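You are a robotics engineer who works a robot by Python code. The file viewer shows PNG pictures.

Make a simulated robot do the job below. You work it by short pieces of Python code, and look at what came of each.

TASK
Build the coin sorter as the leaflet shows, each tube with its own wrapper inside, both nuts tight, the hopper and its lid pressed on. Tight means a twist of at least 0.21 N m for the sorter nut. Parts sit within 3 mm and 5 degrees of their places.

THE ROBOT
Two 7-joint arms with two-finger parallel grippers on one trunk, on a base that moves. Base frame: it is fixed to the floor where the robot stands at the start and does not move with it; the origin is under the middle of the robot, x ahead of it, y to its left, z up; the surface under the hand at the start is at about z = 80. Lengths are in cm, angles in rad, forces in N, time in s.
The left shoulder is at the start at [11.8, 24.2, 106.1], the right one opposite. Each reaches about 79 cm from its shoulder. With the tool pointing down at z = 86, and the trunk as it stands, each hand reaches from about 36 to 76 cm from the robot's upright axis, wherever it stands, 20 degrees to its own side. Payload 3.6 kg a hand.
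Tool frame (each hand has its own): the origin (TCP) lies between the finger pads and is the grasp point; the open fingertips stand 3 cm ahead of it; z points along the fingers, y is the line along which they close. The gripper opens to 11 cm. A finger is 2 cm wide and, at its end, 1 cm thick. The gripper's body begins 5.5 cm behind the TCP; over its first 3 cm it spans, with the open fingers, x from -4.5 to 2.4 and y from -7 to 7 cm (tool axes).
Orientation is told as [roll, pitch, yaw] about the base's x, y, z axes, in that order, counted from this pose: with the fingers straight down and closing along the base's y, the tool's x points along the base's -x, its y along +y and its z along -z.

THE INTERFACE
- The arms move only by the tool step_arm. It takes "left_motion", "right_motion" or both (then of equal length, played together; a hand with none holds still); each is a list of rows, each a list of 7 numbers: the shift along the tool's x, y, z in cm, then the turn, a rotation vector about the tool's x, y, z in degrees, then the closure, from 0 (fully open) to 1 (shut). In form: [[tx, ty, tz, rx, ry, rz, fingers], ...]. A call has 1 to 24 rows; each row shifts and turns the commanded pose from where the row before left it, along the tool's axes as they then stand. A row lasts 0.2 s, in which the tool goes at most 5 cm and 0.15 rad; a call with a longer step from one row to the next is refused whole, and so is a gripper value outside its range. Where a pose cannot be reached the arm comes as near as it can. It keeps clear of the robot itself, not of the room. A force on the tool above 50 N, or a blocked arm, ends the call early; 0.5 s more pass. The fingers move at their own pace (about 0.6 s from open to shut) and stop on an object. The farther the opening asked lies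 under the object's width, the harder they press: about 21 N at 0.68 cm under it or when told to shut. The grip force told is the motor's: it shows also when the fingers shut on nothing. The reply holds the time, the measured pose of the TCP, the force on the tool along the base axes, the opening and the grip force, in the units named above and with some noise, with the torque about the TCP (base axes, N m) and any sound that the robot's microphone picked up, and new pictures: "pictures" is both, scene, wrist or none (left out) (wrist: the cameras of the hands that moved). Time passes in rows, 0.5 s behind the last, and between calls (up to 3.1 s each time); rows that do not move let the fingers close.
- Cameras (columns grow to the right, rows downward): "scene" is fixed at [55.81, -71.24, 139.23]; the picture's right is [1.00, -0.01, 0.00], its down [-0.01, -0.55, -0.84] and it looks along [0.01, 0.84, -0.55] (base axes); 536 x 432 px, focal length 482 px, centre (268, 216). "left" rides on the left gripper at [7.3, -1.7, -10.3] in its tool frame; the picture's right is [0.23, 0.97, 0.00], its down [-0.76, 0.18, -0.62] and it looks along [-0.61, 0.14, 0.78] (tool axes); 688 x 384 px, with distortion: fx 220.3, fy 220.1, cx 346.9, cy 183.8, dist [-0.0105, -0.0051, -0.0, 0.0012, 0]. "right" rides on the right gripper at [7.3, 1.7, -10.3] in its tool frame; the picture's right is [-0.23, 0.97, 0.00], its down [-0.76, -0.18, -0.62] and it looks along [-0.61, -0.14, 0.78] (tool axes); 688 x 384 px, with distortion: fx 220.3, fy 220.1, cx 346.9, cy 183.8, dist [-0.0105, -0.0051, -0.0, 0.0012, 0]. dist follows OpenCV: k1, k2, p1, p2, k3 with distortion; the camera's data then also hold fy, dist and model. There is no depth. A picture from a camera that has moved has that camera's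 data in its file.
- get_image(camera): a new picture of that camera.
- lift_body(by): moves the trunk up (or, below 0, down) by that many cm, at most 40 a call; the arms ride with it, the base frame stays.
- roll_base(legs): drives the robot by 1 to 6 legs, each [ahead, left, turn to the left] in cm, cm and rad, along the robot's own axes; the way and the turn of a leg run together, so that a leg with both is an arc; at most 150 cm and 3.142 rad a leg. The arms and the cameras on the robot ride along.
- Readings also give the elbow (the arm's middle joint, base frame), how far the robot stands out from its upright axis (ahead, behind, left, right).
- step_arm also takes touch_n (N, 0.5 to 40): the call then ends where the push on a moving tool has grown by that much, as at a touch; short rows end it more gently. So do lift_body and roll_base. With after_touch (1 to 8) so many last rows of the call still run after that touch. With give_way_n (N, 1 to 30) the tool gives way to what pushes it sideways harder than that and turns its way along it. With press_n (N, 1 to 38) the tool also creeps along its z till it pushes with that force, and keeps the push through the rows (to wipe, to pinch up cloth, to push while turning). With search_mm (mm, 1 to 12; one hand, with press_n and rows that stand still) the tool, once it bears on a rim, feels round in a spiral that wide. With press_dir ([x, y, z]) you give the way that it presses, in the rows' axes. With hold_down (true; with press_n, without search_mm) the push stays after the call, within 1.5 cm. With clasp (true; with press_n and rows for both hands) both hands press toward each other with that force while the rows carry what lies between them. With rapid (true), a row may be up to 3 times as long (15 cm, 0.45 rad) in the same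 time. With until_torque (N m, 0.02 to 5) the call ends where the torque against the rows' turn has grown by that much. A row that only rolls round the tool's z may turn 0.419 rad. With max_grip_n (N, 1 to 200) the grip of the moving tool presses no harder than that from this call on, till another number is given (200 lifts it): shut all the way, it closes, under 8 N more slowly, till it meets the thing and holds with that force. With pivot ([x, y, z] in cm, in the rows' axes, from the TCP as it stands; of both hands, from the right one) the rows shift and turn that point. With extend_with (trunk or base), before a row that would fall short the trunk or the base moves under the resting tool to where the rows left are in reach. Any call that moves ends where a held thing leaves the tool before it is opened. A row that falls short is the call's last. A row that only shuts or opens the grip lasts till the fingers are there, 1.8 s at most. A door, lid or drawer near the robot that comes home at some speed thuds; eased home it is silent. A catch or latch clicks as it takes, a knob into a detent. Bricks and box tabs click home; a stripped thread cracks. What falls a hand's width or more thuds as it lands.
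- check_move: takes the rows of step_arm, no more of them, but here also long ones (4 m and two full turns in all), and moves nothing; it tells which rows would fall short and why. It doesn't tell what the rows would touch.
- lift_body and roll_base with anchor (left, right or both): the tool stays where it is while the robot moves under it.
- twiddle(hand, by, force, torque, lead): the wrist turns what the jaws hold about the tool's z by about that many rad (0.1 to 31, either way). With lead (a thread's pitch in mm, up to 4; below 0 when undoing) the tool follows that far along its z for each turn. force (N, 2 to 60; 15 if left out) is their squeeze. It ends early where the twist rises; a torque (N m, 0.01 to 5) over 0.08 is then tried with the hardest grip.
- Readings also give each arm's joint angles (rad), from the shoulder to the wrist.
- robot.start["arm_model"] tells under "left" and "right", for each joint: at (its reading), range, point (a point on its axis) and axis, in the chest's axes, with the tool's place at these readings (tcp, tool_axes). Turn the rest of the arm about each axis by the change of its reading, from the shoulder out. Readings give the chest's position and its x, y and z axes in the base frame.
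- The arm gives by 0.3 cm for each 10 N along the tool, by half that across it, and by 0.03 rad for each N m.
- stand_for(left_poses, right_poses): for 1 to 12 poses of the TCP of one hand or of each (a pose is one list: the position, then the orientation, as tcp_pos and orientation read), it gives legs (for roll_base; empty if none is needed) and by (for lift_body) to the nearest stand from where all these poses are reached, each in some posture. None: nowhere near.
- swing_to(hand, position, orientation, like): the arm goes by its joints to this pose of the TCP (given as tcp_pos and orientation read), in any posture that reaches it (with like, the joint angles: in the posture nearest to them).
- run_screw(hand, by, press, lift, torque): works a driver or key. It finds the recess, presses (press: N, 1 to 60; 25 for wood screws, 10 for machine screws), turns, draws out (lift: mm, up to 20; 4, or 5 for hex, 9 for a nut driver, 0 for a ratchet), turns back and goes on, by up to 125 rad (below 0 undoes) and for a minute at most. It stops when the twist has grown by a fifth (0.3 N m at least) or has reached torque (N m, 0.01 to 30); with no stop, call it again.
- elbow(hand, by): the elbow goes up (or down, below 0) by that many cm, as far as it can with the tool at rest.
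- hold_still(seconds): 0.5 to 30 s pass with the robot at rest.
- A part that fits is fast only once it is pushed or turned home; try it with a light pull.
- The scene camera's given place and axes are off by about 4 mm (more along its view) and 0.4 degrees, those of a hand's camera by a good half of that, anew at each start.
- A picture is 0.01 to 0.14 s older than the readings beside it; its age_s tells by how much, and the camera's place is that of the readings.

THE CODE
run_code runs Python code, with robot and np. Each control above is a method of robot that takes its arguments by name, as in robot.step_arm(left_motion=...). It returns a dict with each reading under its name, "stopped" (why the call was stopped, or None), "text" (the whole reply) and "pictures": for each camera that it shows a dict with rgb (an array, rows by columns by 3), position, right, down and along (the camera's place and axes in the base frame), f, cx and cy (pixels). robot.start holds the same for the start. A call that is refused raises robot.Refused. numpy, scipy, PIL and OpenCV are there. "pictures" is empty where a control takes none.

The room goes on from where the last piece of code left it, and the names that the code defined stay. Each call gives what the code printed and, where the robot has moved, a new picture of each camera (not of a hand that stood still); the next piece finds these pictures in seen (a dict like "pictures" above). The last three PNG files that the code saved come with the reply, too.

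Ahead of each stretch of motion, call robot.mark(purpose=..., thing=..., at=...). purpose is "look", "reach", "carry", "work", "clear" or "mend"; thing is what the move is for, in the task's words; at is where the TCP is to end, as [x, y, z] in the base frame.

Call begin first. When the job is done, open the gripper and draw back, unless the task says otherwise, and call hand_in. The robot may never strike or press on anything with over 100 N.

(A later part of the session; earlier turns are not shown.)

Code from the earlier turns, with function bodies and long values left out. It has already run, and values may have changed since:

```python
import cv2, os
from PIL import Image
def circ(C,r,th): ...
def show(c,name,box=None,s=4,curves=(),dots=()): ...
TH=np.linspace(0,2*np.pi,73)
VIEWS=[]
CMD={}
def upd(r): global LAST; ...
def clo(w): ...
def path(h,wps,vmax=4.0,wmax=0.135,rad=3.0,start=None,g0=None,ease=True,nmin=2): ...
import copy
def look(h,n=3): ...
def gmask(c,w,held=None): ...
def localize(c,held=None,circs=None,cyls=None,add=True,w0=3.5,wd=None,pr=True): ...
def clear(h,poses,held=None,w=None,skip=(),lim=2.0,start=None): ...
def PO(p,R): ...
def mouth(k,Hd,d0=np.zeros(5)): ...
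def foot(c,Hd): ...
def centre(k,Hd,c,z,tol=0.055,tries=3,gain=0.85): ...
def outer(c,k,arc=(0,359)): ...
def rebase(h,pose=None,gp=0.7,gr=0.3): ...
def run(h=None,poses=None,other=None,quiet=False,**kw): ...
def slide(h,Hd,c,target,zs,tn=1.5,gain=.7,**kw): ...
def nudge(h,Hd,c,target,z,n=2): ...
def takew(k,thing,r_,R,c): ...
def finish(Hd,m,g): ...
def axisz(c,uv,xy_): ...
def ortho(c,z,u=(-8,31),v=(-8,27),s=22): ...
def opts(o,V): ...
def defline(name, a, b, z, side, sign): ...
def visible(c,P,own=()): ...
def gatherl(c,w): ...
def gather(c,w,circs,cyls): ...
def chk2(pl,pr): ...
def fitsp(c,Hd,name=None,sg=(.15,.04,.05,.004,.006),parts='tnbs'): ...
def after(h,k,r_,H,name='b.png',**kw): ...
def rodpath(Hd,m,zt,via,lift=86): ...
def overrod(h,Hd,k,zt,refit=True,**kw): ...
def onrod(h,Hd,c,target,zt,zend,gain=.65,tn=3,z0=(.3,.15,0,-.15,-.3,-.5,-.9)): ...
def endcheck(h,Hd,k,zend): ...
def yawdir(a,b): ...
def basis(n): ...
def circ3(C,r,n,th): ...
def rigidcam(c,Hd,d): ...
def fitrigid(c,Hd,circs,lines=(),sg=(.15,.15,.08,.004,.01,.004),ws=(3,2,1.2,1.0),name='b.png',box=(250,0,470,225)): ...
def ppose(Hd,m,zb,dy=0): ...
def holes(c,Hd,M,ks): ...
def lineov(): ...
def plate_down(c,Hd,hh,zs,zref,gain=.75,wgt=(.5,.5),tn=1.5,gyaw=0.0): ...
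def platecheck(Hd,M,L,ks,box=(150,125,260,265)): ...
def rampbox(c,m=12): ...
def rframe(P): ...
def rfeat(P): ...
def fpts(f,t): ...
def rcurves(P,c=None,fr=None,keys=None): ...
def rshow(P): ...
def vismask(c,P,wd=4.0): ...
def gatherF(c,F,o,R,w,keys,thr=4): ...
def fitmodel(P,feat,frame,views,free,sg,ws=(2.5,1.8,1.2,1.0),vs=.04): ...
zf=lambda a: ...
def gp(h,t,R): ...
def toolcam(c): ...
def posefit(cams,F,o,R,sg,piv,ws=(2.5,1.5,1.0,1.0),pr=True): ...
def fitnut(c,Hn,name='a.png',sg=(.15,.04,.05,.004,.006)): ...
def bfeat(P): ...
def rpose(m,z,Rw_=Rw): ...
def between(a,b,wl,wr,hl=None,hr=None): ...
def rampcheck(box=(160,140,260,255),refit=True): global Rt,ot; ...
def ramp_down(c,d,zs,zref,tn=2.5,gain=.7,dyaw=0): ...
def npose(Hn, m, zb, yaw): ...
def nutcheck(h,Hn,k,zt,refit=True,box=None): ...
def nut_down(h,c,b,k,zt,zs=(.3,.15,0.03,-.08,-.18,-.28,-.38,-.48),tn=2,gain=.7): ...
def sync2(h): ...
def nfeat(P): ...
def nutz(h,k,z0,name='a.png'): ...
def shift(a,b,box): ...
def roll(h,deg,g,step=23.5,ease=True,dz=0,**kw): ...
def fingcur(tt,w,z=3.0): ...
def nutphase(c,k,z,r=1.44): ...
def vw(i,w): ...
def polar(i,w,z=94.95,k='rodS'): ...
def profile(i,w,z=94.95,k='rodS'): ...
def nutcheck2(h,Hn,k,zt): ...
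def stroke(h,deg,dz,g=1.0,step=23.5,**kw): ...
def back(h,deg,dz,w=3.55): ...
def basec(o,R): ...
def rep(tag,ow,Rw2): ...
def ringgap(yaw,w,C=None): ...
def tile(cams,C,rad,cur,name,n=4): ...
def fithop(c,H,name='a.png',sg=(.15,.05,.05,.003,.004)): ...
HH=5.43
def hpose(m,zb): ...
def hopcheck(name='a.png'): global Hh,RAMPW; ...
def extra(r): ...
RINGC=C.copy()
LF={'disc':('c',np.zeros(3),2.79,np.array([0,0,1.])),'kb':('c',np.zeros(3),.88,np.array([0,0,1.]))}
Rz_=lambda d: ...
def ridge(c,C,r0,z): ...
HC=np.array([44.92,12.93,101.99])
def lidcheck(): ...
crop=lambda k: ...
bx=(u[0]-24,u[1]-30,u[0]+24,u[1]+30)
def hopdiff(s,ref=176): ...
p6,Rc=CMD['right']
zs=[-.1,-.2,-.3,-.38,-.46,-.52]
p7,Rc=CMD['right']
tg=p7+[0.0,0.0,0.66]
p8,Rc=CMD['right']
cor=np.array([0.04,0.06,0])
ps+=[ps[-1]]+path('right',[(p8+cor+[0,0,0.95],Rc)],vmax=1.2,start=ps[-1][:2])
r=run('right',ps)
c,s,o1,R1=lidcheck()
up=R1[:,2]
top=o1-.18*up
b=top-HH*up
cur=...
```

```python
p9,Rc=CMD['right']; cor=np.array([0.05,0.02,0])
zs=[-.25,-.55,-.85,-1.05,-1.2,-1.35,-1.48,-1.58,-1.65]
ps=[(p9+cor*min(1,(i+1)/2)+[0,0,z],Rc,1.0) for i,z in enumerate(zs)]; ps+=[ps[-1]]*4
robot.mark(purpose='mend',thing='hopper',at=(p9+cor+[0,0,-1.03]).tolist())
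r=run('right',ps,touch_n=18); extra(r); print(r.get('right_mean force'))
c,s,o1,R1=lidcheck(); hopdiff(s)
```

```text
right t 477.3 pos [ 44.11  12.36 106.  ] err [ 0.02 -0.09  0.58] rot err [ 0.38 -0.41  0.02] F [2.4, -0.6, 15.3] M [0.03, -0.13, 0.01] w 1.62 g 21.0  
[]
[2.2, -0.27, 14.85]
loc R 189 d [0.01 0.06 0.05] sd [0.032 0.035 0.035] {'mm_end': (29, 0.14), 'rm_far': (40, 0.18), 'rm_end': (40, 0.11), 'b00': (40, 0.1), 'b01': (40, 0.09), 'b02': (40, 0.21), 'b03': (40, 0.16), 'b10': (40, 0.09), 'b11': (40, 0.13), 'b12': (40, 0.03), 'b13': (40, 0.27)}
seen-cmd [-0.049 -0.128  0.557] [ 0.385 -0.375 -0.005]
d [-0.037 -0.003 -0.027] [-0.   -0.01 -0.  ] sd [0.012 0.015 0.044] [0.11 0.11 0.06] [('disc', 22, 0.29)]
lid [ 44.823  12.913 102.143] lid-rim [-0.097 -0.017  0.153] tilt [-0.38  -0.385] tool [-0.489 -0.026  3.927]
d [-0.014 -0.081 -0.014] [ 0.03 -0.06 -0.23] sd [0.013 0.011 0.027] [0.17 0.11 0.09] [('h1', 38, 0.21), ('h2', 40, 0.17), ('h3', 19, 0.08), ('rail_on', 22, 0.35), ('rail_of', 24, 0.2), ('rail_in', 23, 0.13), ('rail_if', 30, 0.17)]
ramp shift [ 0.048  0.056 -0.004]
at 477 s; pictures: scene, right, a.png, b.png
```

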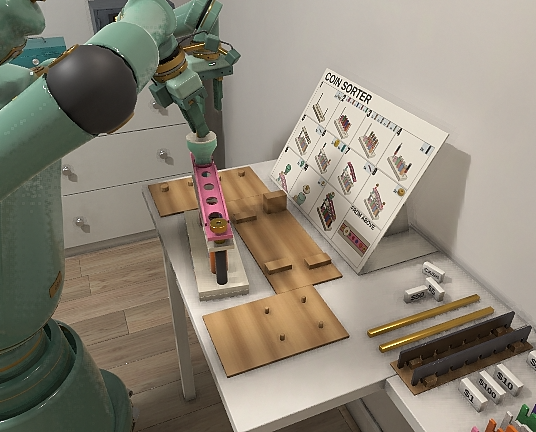

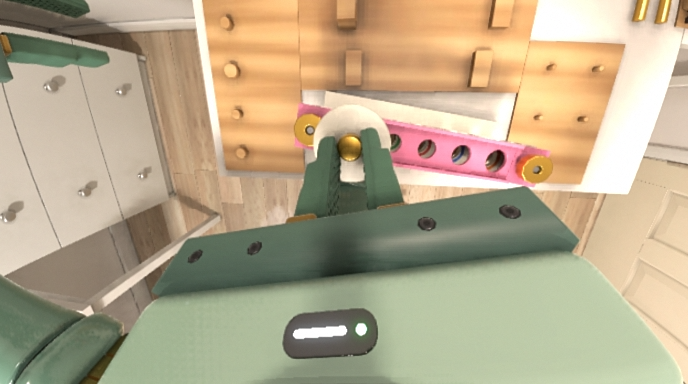

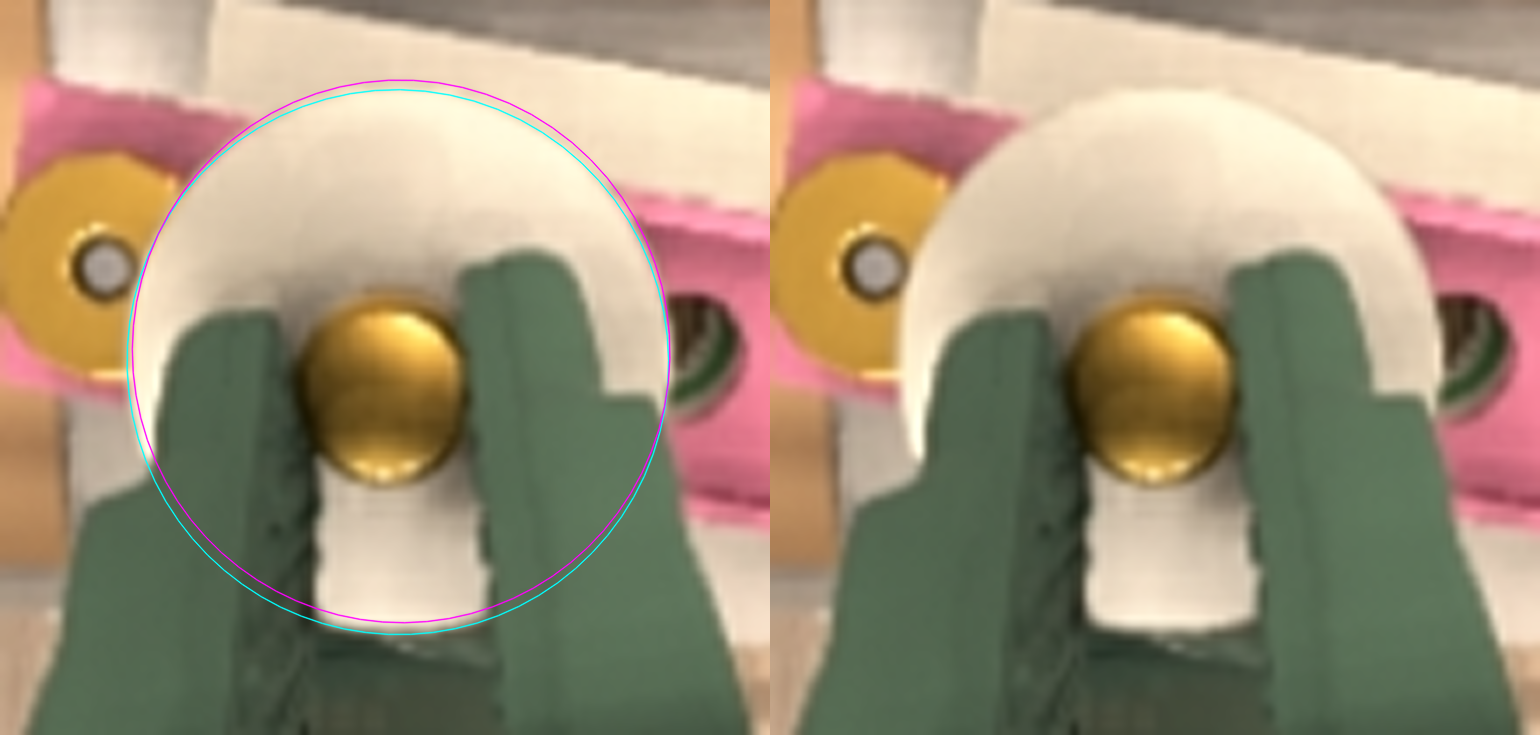

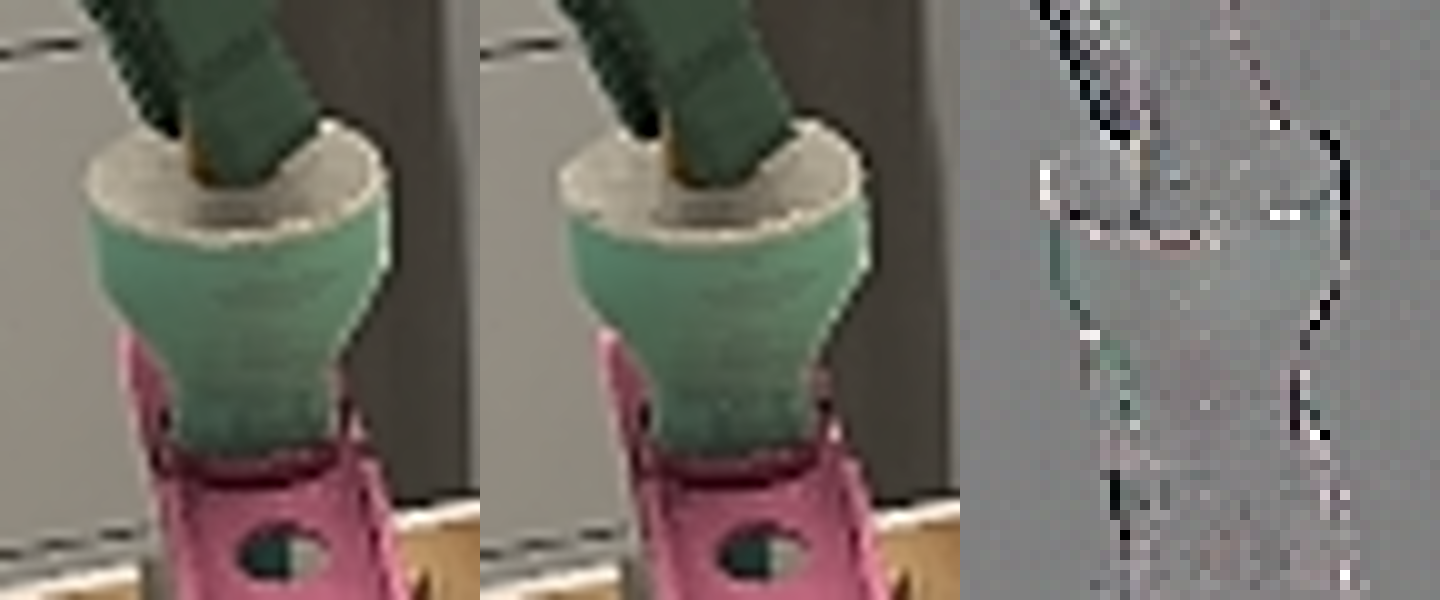

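```python
p10,Rc=CMD['right']; a=p10+[0,0,0.6]; g=clo(7.4); b_=a+[0.0,0.0,-2.8]
clear('right',[(a,Rc,g),(b_,Rc,g)],None,7.4,skip=('lid','knob','stH','stL'),start=(a,Rc))
robot.mark(purpose='mend',thing='hopper',at=b_.tolist())
ps=[(p10+[0,0,.3],Rc,1.0),(a,Rc,1.0),(a,Rc,g)]
r=run('right',ps); extra(r)
if LAST['right_gripper_width']>7:
    r=run('right',path('right',[(b_,Rc)],vmax=1.0),touch_n=3); extra(r)
c=look('right',6); s=look('scene',10)
tt=localize(c); cA=copy.copy(c); cA.mask=gmask(c,LAST['right_gripper_width']+.15,None)
o2,R2=posefit([(cA,['disc'])],LF,np.array([44.83,12.92,102.17]),np.eye(3),(.15,.15,.05,.002,.002,.001),[0,0,0],ws=(2,1,1)); print('lid',o2,'tool',tt[1].T@(o2-tt[0]))
show(c,'a.png',(260,70,440,220),6,[circ(o2,2.8,TH)]); hopdiff(s)
```

```text
clearance {'H/fing': 0.84, 'zmin/fing': 100.06}
right t 478.4 pos [ 44.04  12.31 105.89] err [-0.04 -0.15 -0.13] rot err [ 0.16 -0.06  0.13] F [-0.7, 0.6, -0.5] M [0.02, -0.01, 0.0] w 7.38 g 0.1  
[]
right t 480.2 pos [ 44.06  12.28 102.97] err [-0.02 -0.17 -0.25] rot err [ 0.24 -0.1   0.12] F [0.3, -0.6, 0.4] M [0.01, 0.05, -0.01] w 7.38 g 0.1  
[]
loc R 191 d [ 0.06  0.05 -0.03] sd [0.028 0.033 0.034] {'mm_end': (20, 0.18), 'rm_far': (39, 0.23), 'rm_end': (14, 0.07), 'b00': (40, 0.13), 'b01': (40, 0.11), 'b02': (40, 0.12), 'b03': (39, 0.13), 'b10': (40, 0.32), 'b11': (40, 0.2), 'b12': (40, 0.09), 'b13': (40, 0.16)}
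d [ 0.034 -0.01  -0.038] [ 0.   -0.01 -0.  ] sd [0.014 0.011 0.03 ] [0.11 0.11 0.06] [('disc', 37, 0.19)]
lid [ 44.864  12.91  102.132] tool [ 0.672 -0.107  1.198]
at 480 s; pictures: scene, right, a.png, b.png
```

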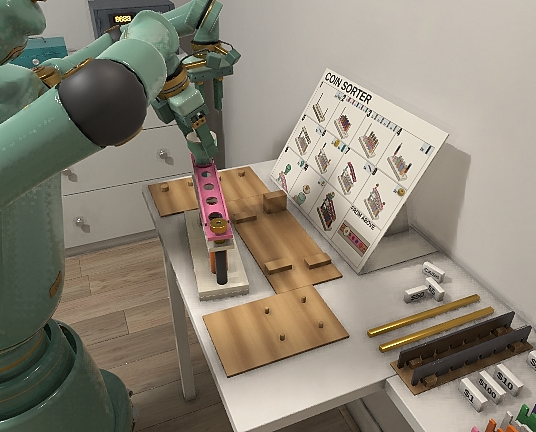

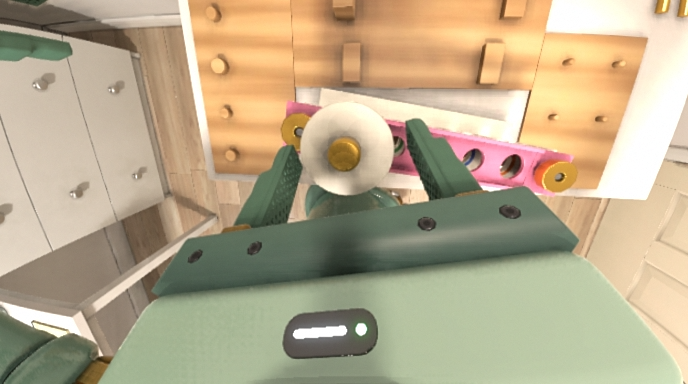

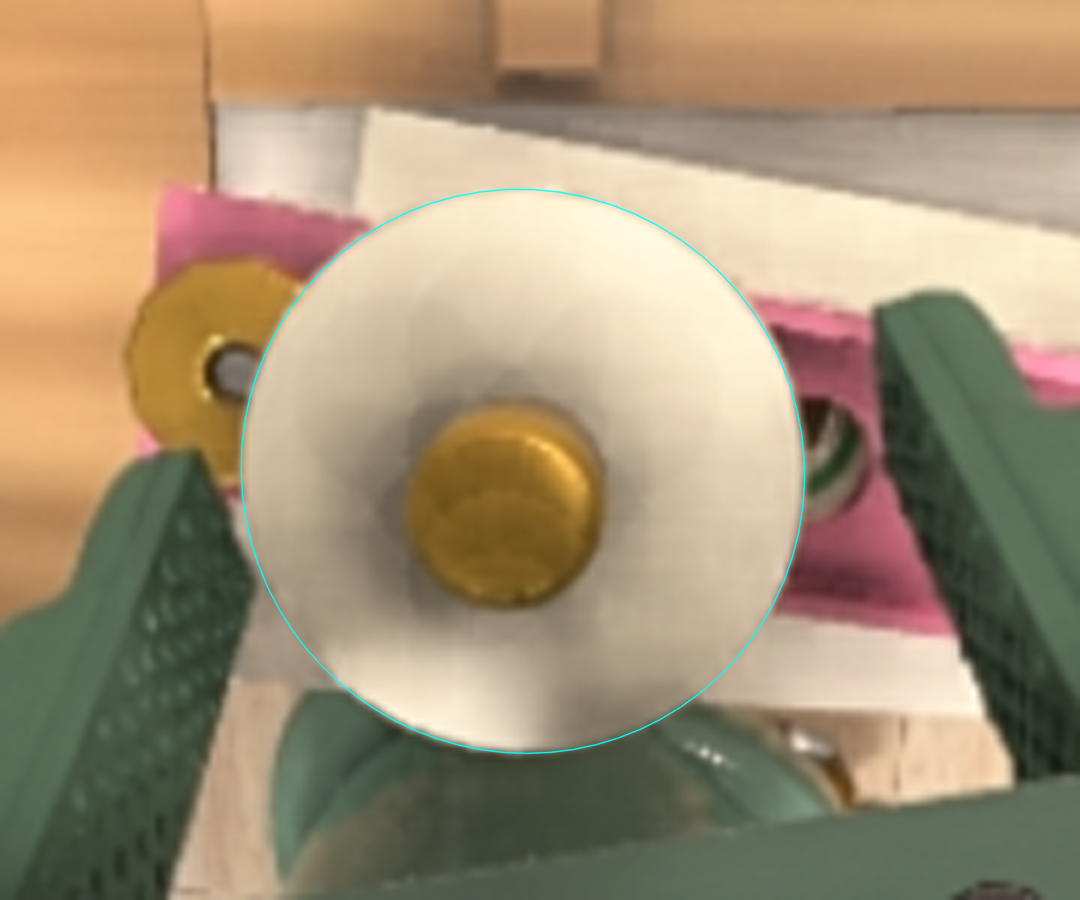

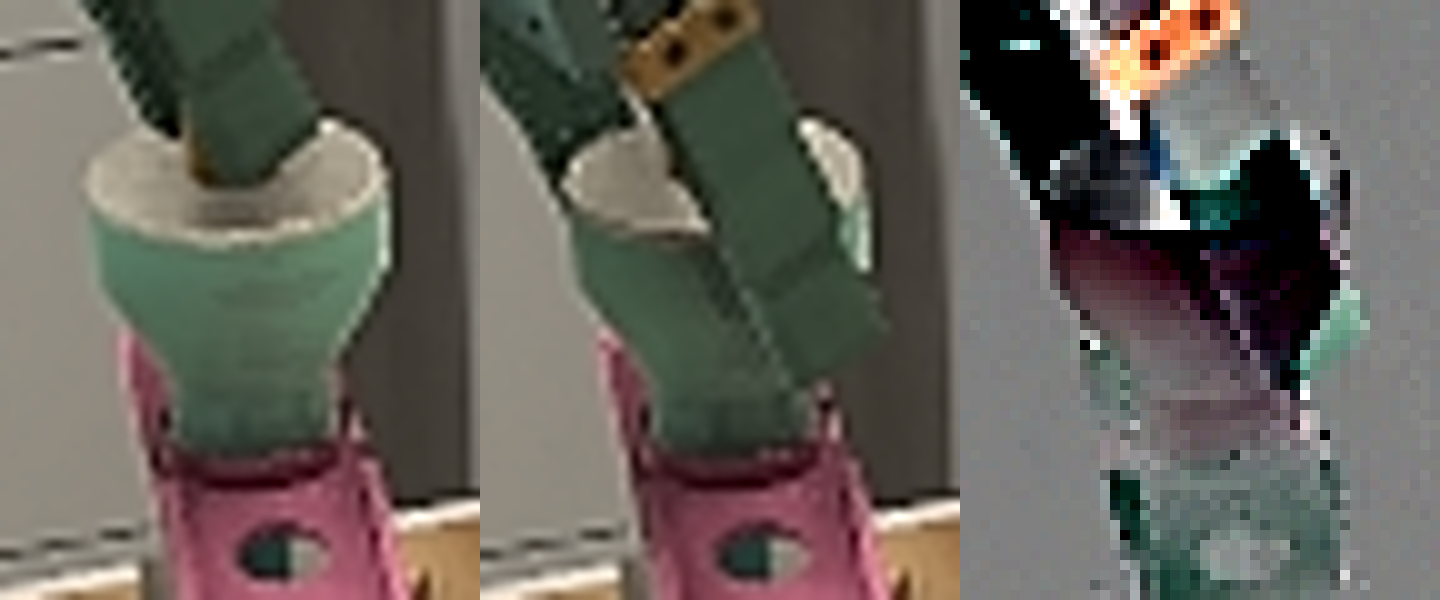

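```python
p11,Rc=CMD['right']; fw=np.array([np.cos(np.radians(35)),np.sin(np.radians(35)),0])
a=p11-0.09*Rc[:,1]+0.15*fw+[0,0,0.1]
robot.mark(purpose='mend',thing='hopper',at=a.tolist())
r=run('right',[(a,Rc,clo(6.4)),(a,Rc,1.0)]+[(a,Rc,1.0)]*3,max_grip_n=200); extra(r); print(r.get('right_mean force'))
F0=np.array(r['right_mean force'])
if np.hypot(*F0[:2])<3:
    zs=[-.12,-.24,-.34,-.42,-.48]
    ps=[(a+[0,0,z]+fw*(-z*.12),Rc,1.0) for z in zs]; ps+=[ps[-1]]*4
    robot.mark(purpose='work',thing='hopper',at=a.tolist())
    r=run('right',ps); extra(r); print(r.get('right_mean force'))
def lidnow():
    c=look('right',6); s=look('scene',10)
    tt=localize(c); cA=copy.copy(c); cA.mask=gmask(c,LAST['right_gripper_width']+.15,None)
    o2,R2=posefit([(cA,['disc'])],LF,np.array([44.85,12.93,102.17]),np.eye(3),(.15,.15,.1,.002,.002,.001),[0,0,0],ws=(2,1,1)); print('lid',o2,'tool',tt[1].T@(o2-tt[0]))
    show(c,'a.png',(260,70,440,220),6,[circ(o2,2.8,TH)]); hopdiff(s); return c,s,o2
c,s,o2=lidnow()
```

```text
right t 481.3 pos [ 44.12  12.39 103.11] err [-0.04 -0.22 -0.21] rot err [ 0.13  0.21 -0.04] F [-1.4, -0.8, 0.8] M [0.0, 0.06, -0.03] w 5.43 g 21.1  
[]
[-1.06, -0.65, 0.35]
right t 483.2 pos [ 44.11  12.45 103.06] err [-0.09 -0.2   0.22] rot err [ 0.25  0.01 -0.03] F [-2.8, -4.3, 7.6] M [-0.04, -0.06, 0.01] w 5.43 g 21.4  
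['heard: snap']
[-3.15, -4.07, 7.76]
loc R 193 d [ 0.09  0.02 -0.01] sd [0.028 0.032 0.033] {'mm_end': (20, 0.15), 'rm_far': (40, 0.21), 'rm_end': (15, 0.14), 'b00': (40, 0.07), 'b01': (40, 0.11), 'b02': (40, 0.07), 'b03': (37, 0.17), 'b10': (40, 0.17), 'b11': (40, 0.08), 'b12': (40, 0.13), 'b13': (40, 0.35)}
d [ 0.084  0.038 -0.013] [-0. -0. -0.] sd [0.011 0.012 0.033] [0.11 0.11 0.06] [('disc', 28, 0.17)]
lid [ 44.934  12.968 102.157] tool [ 0.614 -0.036  1.205]
at 483 s; pictures: scene, right, a.png, b.png
```

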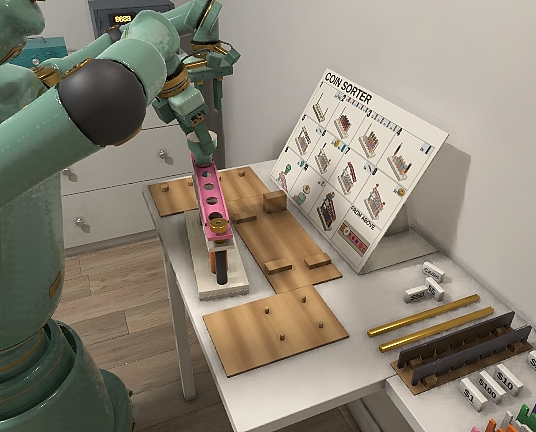

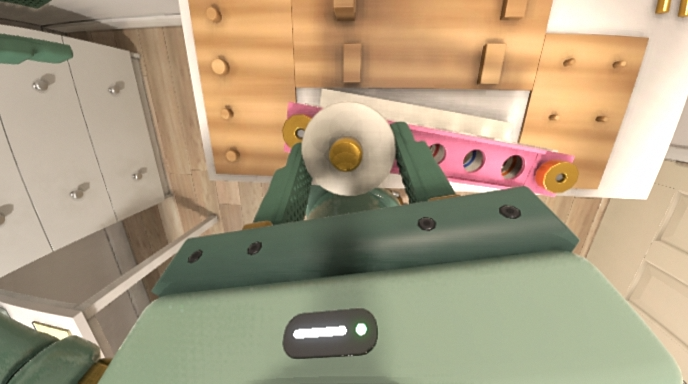

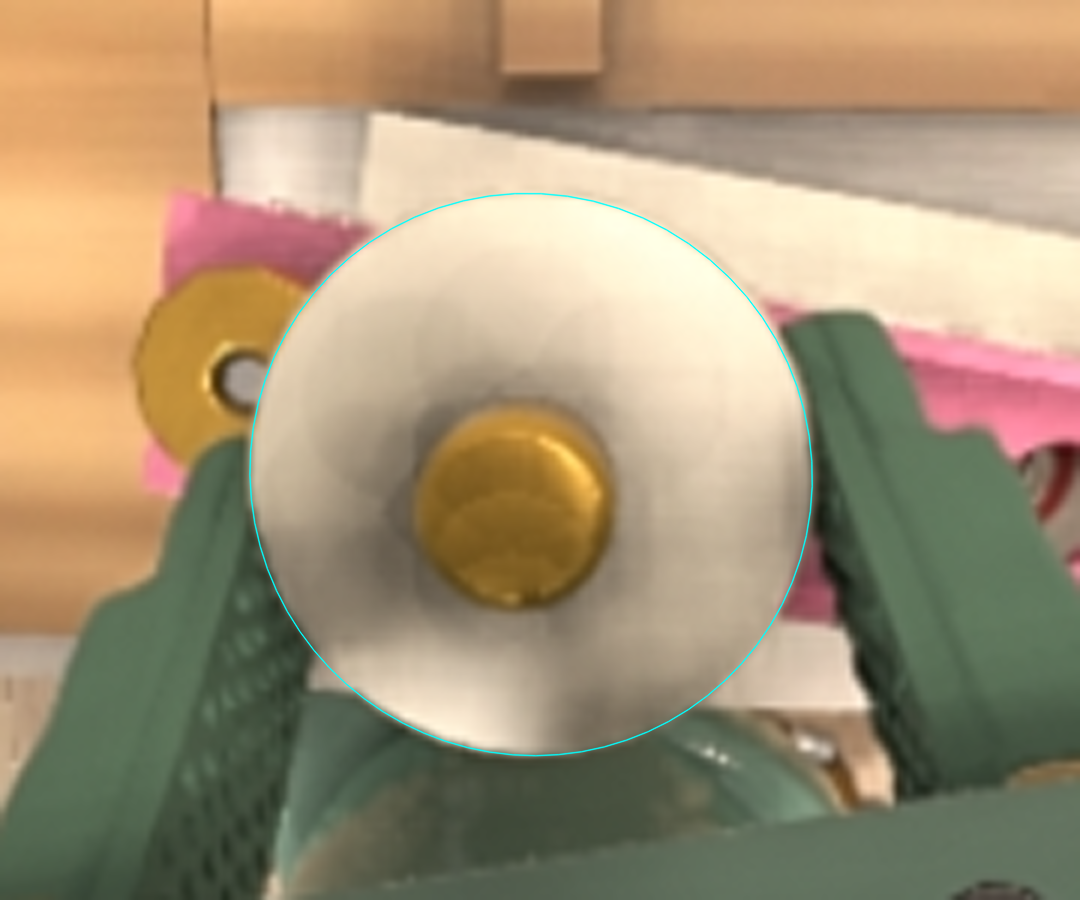

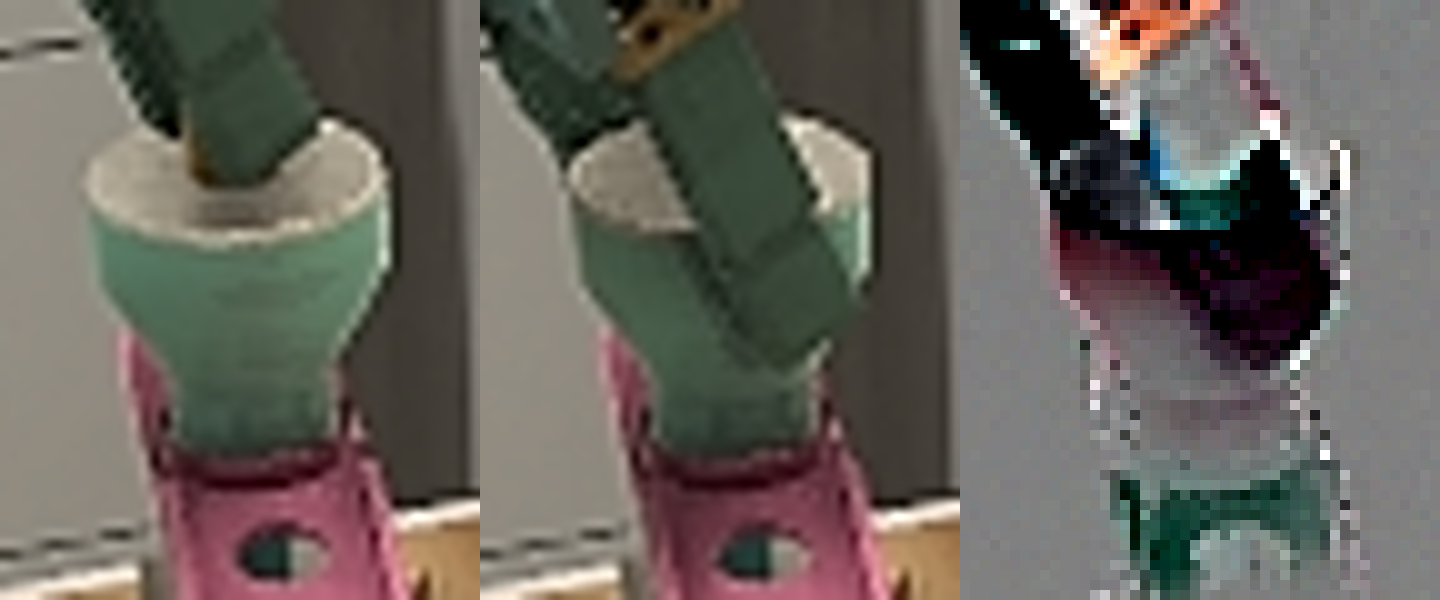

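```python
p12,Rc=CMD['right']; tg=p12+[-0.14,-0.12,0.25]
ps=[(p12+[-0.08,-0.08,0.06],Rc,1.0),(p12+[-0.12,-0.11,0.16],Rc,1.0)]+[(tg,Rc,1.0)]*5
robot.mark(purpose='work',thing='hopper',at=tg.tolist())
r=run('right',ps); extra(r); print(r.get('right_mean force'))
c,s,o2=lidnow()
```

```text
right t 484.7 pos [ 44.06  12.42 103.06] err [-0.   -0.11 -0.03] rot err [ 0.25  0.02 -0.  ] F [0.1, -1.4, 0.5] M [0.02, -0.04, -0.01] w 5.43 g 20.9  
[]
[0.24, -1.73, 1.28]
loc R 195 d [0.09 0.03 0.  ] sd [0.028 0.033 0.034] {'mm_end': (20, 0.16), 'rm_far': (40, 0.14), 'rm_end': (15, 0.08), 'b00': (40, 0.13), 'b01': (40, 0.09), 'b02': (40, 0.05), 'b03': (36, 0.18), 'b10': (32, 0.37), 'b11': (40, 0.11), 'b12': (40, 0.06), 'b13': (40, 0.32)}
d [ 0.023  0.002 -0.014] [ 0.   -0.01 -0.  ] sd [0.011 0.012 0.034] [0.11 0.11 0.06] [('disc', 29, 0.16)]
lid [ 44.873  12.932 102.156] tool [ 0.617 -0.036  1.201]
at 485 s; pictures: scene, a.png, b.png
```

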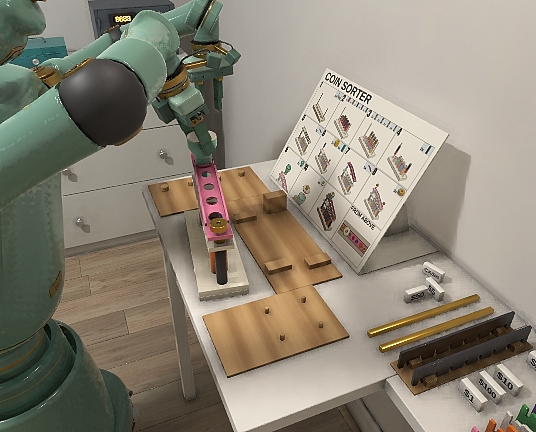

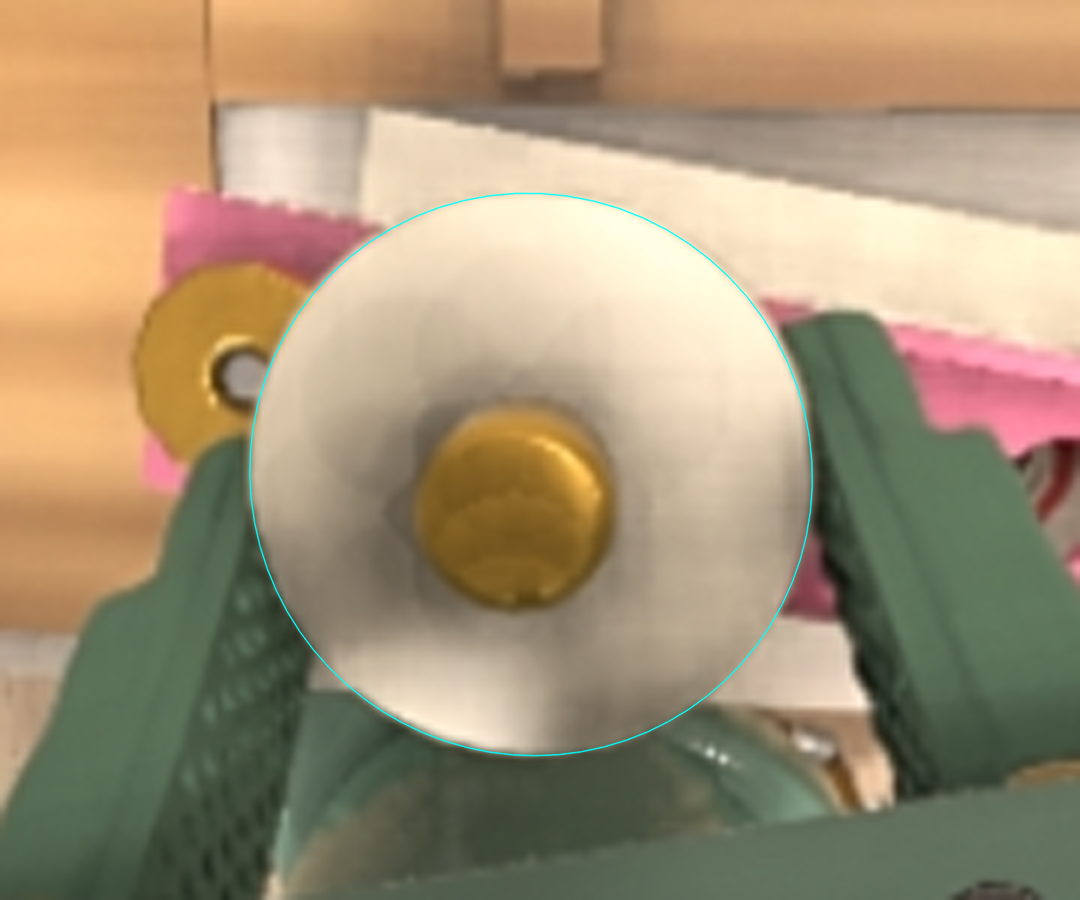

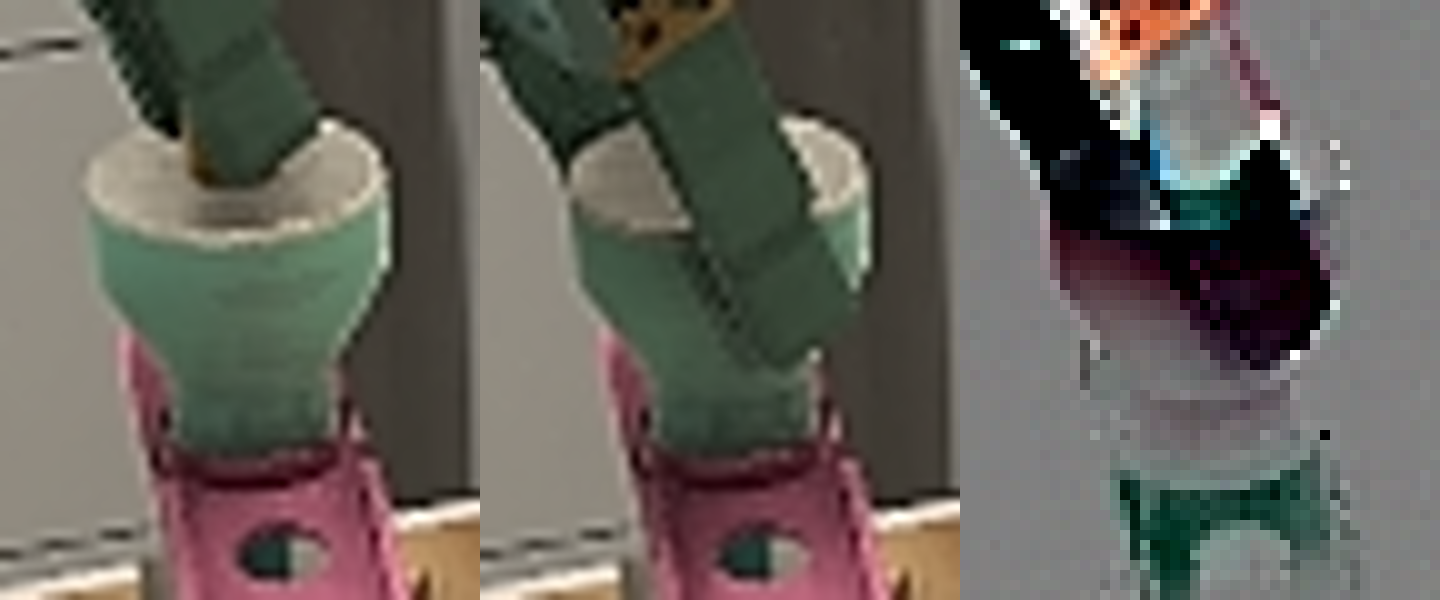

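```python
p13,Rc=CMD['right']; tg=p13+[0.0,-0.07,0.11]
ps=[(p13+[0,-0.06,0.0],Rc,1.0),(p13+[0,-0.07,0.05],Rc,1.0)]+[(tg,Rc,1.0)]*6
robot.mark(purpose='work',thing='hopper',at=tg.tolist())
r=run('right',ps); extra(r); print(r.get('right_mean force'))
c,s,o2=lidnow()
```

```text
right t 486.4 pos [ 44.11  12.39 103.09] err [ 0.04 -0.07 -0.11] rot err [0.05 0.29 0.12] F [-2.3, -0.1, -1.2] M [-0.05, 0.04, 0.04] w 5.43 g 20.7  
['heard: pop']
[-1.58, -0.82, 0.08]
loc R 197 d [0.04 0.   0.03] sd [0.029 0.033 0.034] {'mm_end': (19, 0.24), 'rm_far': (40, 0.13), 'rm_end': (15, 0.21), 'b00': (40, 0.03), 'b01': (40, 0.14), 'b02': (40, 0.04), 'b03': (36, 0.18), 'b10': (40, 0.24), 'b11': (40, 0.13), 'b12': (40, 0.3), 'b13': (40, 0.16)}
d [ 0.063  0.024 -0.005] [ 0. -0.  0.] sd [0.011 0.012 0.033] [0.11 0.11 0.06] [('disc', 29, 0.16)]
lid [ 44.913  12.954 102.165] tool [ 0.621 -0.033  1.194]
at 486 s; pictures: scene, a.png, b.png
```

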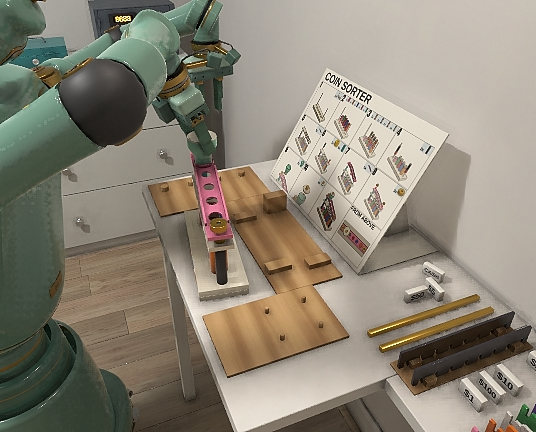

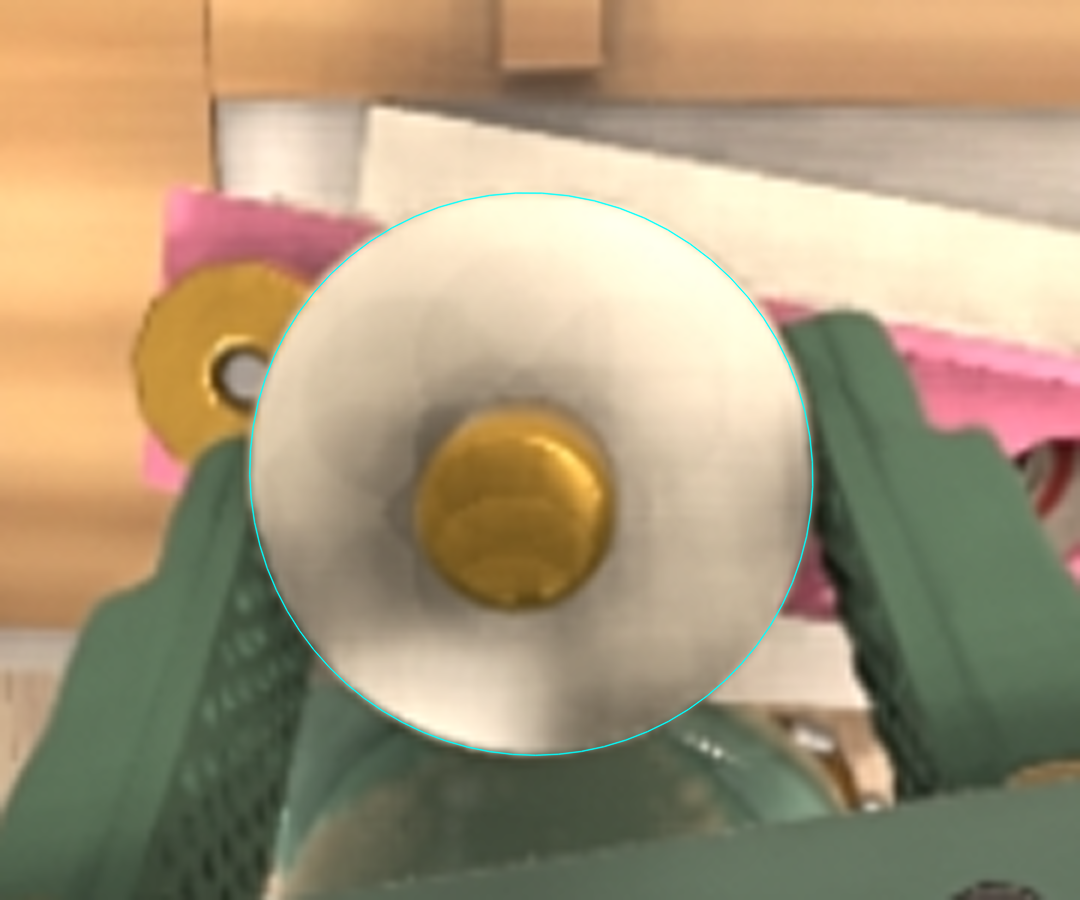

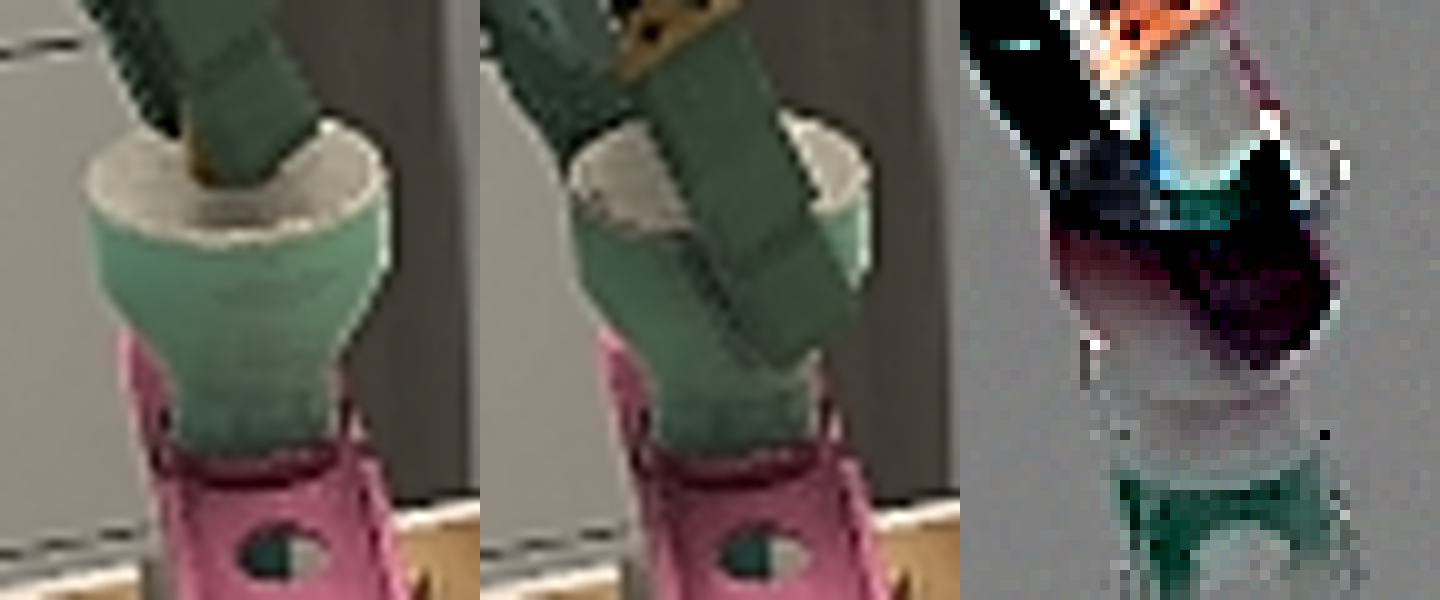

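```python
sA=s
p14,Rc=CMD['right']; tg=p14+[-0.08,-0.03,0.12]
ps=[(p14+[-0.06,-0.02,0.02],Rc,1.0),(p14+[-0.08,-0.03,0.07],Rc,1.0)]+[(tg,Rc,1.0)]*5
robot.mark(purpose='mend',thing='hopper',at=tg.tolist())
r=run('right',ps); extra(r); print(r.get('right_mean force'))
c,s,o2=lidnow()
ids=[194,196,198,s.id]
u=s.proj(HC-[0,0,2.5]); x0,y0=int(u[0])-22,int(u[1])-26
crop=lambda k:VIEWS[k].rgb[y0:y0+54,x0:x0+44].astype(float)
row1=[cv2.resize(np.uint8(crop(k)),None,fx=8,fy=8,interpolation=cv2.INTER_CUBIC) for k in ids]
row2=[cv2.resize(np.uint8(np.clip(128+3*(crop(k)-crop(196)),0,255)),None,fx=8,fy=8,interpolation=cv2.INTER_NEAREST) for k in ids]
Image.fromarray(np.vstack([np.hstack(row1),np.hstack(row2)])).save('b.png')
```

```text
right t 488.5 pos [ 44.09  12.42 103.17] err [ 0.1  -0.   -0.15] rot err [0.14 0.24 0.08] F [0.5, -0.5, -2.9] M [-0.01, -0.01, 0.06] w 5.43 g 20.9  
[]
[0.86, -1.18, 0.27]
loc R 199 d [ 0.08  0.01 -0.03] sd [0.028 0.032 0.033] {'mm_end': (20, 0.21), 'rm_far': (40, 0.15), 'rm_end': (15, 0.08), 'b00': (40, 0.31), 'b01': (40, 0.11), 'b02': (40, 0.06), 'b03': (37, 0.12), 'b10': (40, 0.11), 'b11': (40, 0.1), 'b12': (40, 0.05), 'b13': (40, 0.13)}
d [0.069 0.02  0.102] [ 0. -0.  0.] sd [0.011 0.013 0.034] [0.11 0.11 0.06] [('disc', 29, 0.17)]
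lid [ 44.919  12.95  102.272] tool [ 0.605 -0.036  1.216]
at 489 s; pictures: scene, a.png, b.png
```

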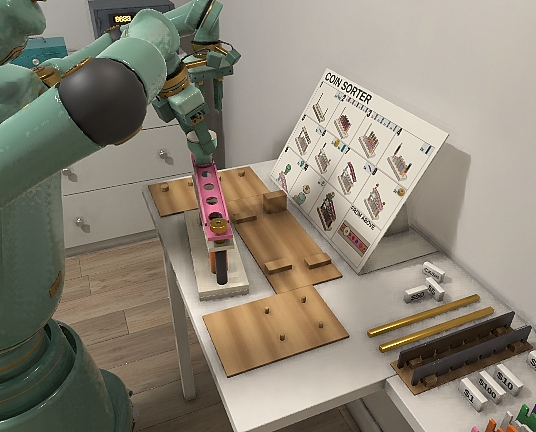

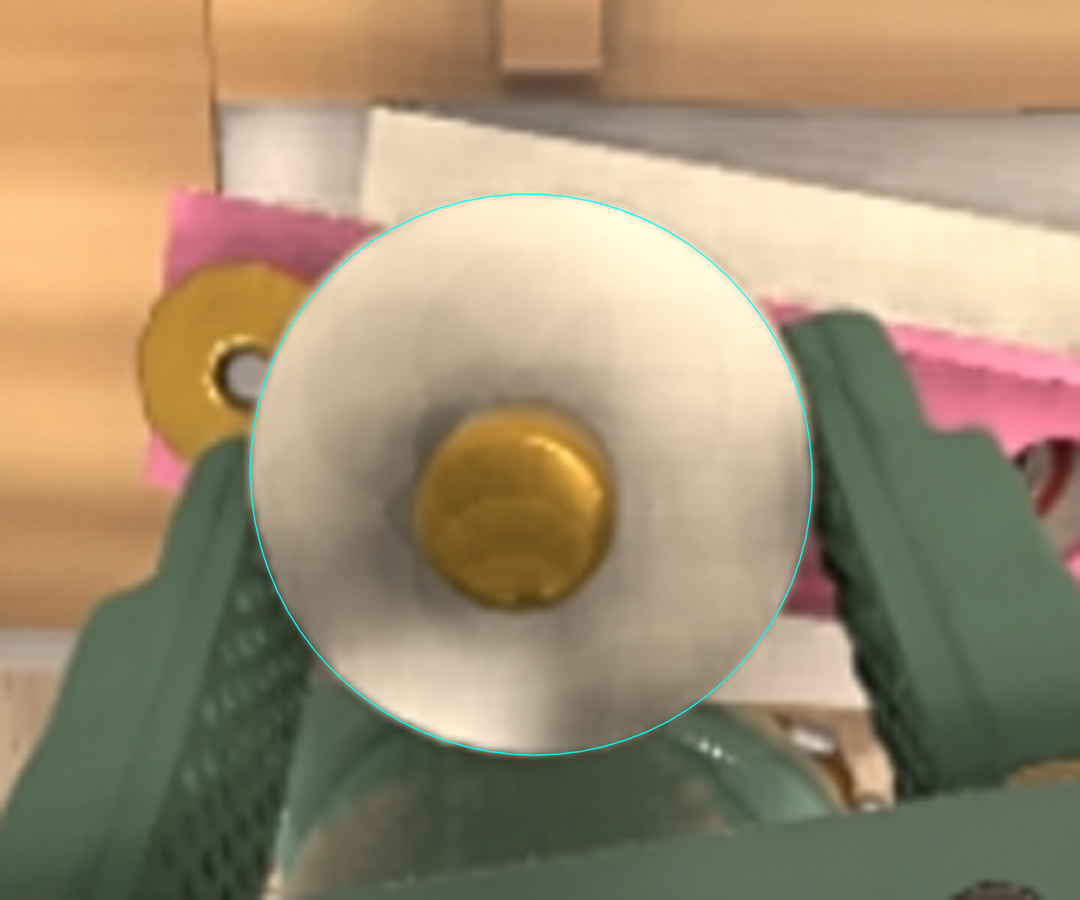

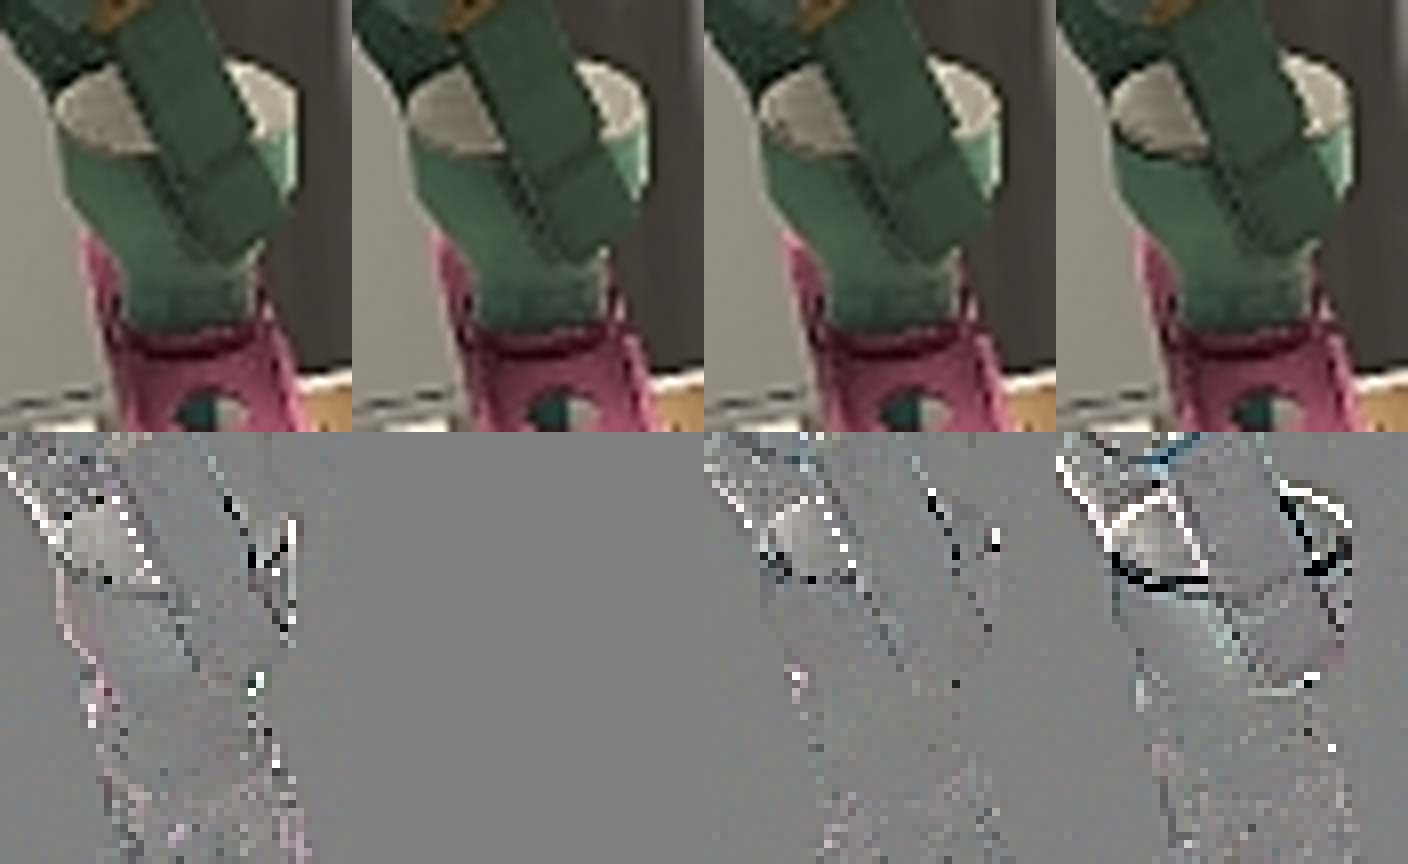

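```python
p15,Rc=CMD['right']; tg=p15+[-0.02,-0.03,1.35]
ps=[(p15+[-0.02,-0.03,0]+np.array([0,0,1.35])*f,Rc,1.0) for f in (.1,.3,.6,.85,1,1,1,1)]
robot.mark(purpose='mend',thing='lid',at=tg.tolist())
r=run('right',ps,touch_n=3); extra(r); print(r.get('right_mean force'))
def lidnow(z=102.17,ref=196):
    c=look('right',6); s=look('scene',10)
    tt=localize(c); cA=copy.copy(c); cA.mask=gmask(c,LAST['right_gripper_width']+.15,None)
    o2,R2=posefit([(cA,['disc'])],LF,np.array([44.87,12.93,z]),np.eye(3),(.15,.15,.15,.002,.002,.001),[0,0,0],ws=(2,1,1)); print('lid',o2,'tool',tt[1].T@(o2-tt[0]))
    show(c,'a.png',(260,70,440,220),5,[circ(o2,2.8,TH)]); hopdiff(s,ref); return c,s,o2
c,s,o2=lidnow(103.6)
```

```text
right t 489.6 pos [ 44.01  12.33 103.59] err [ 0.05 -0.06 -0.  ] rot err [ 0.19 -0.02 -0.01] F [0.5, -0.9, 3.4] M [-0.05, -0.05, 0.04] w 5.47 g 20.8 STOP stopped in row 3 (right hand): the force on the tool changed by as much as was asked; the commanded pose now lies on the row's line, as far along as the tool got
[]
None
loc R 201 d [ 0.05 -0.02  0.08] sd [0.029 0.033 0.034] {'mm_end': (21, 0.16), 'rm_far': (40, 0.11), 'rm_end': (15, 0.08), 'b00': (40, 0.77), 'b01': (40, 0.09), 'b02': (40, 0.01), 'b03': (37, 0.09), 'b10': (40, 0.08), 'b11': (40, 0.11), 'b12': (40, 0.18), 'b13': (40, 0.32)}
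d [-0.053  0.032  0.   ] [-0.  0.  0.] sd [0.009 0.012 0.036] [0.11 0.11 0.06] [('disc', 14, 0.18)]
lid [ 44.817  12.962 103.6  ] tool [ 1.003 -0.093  0.279]
at 490 s; pictures: scene, right, a.png, b.png
```

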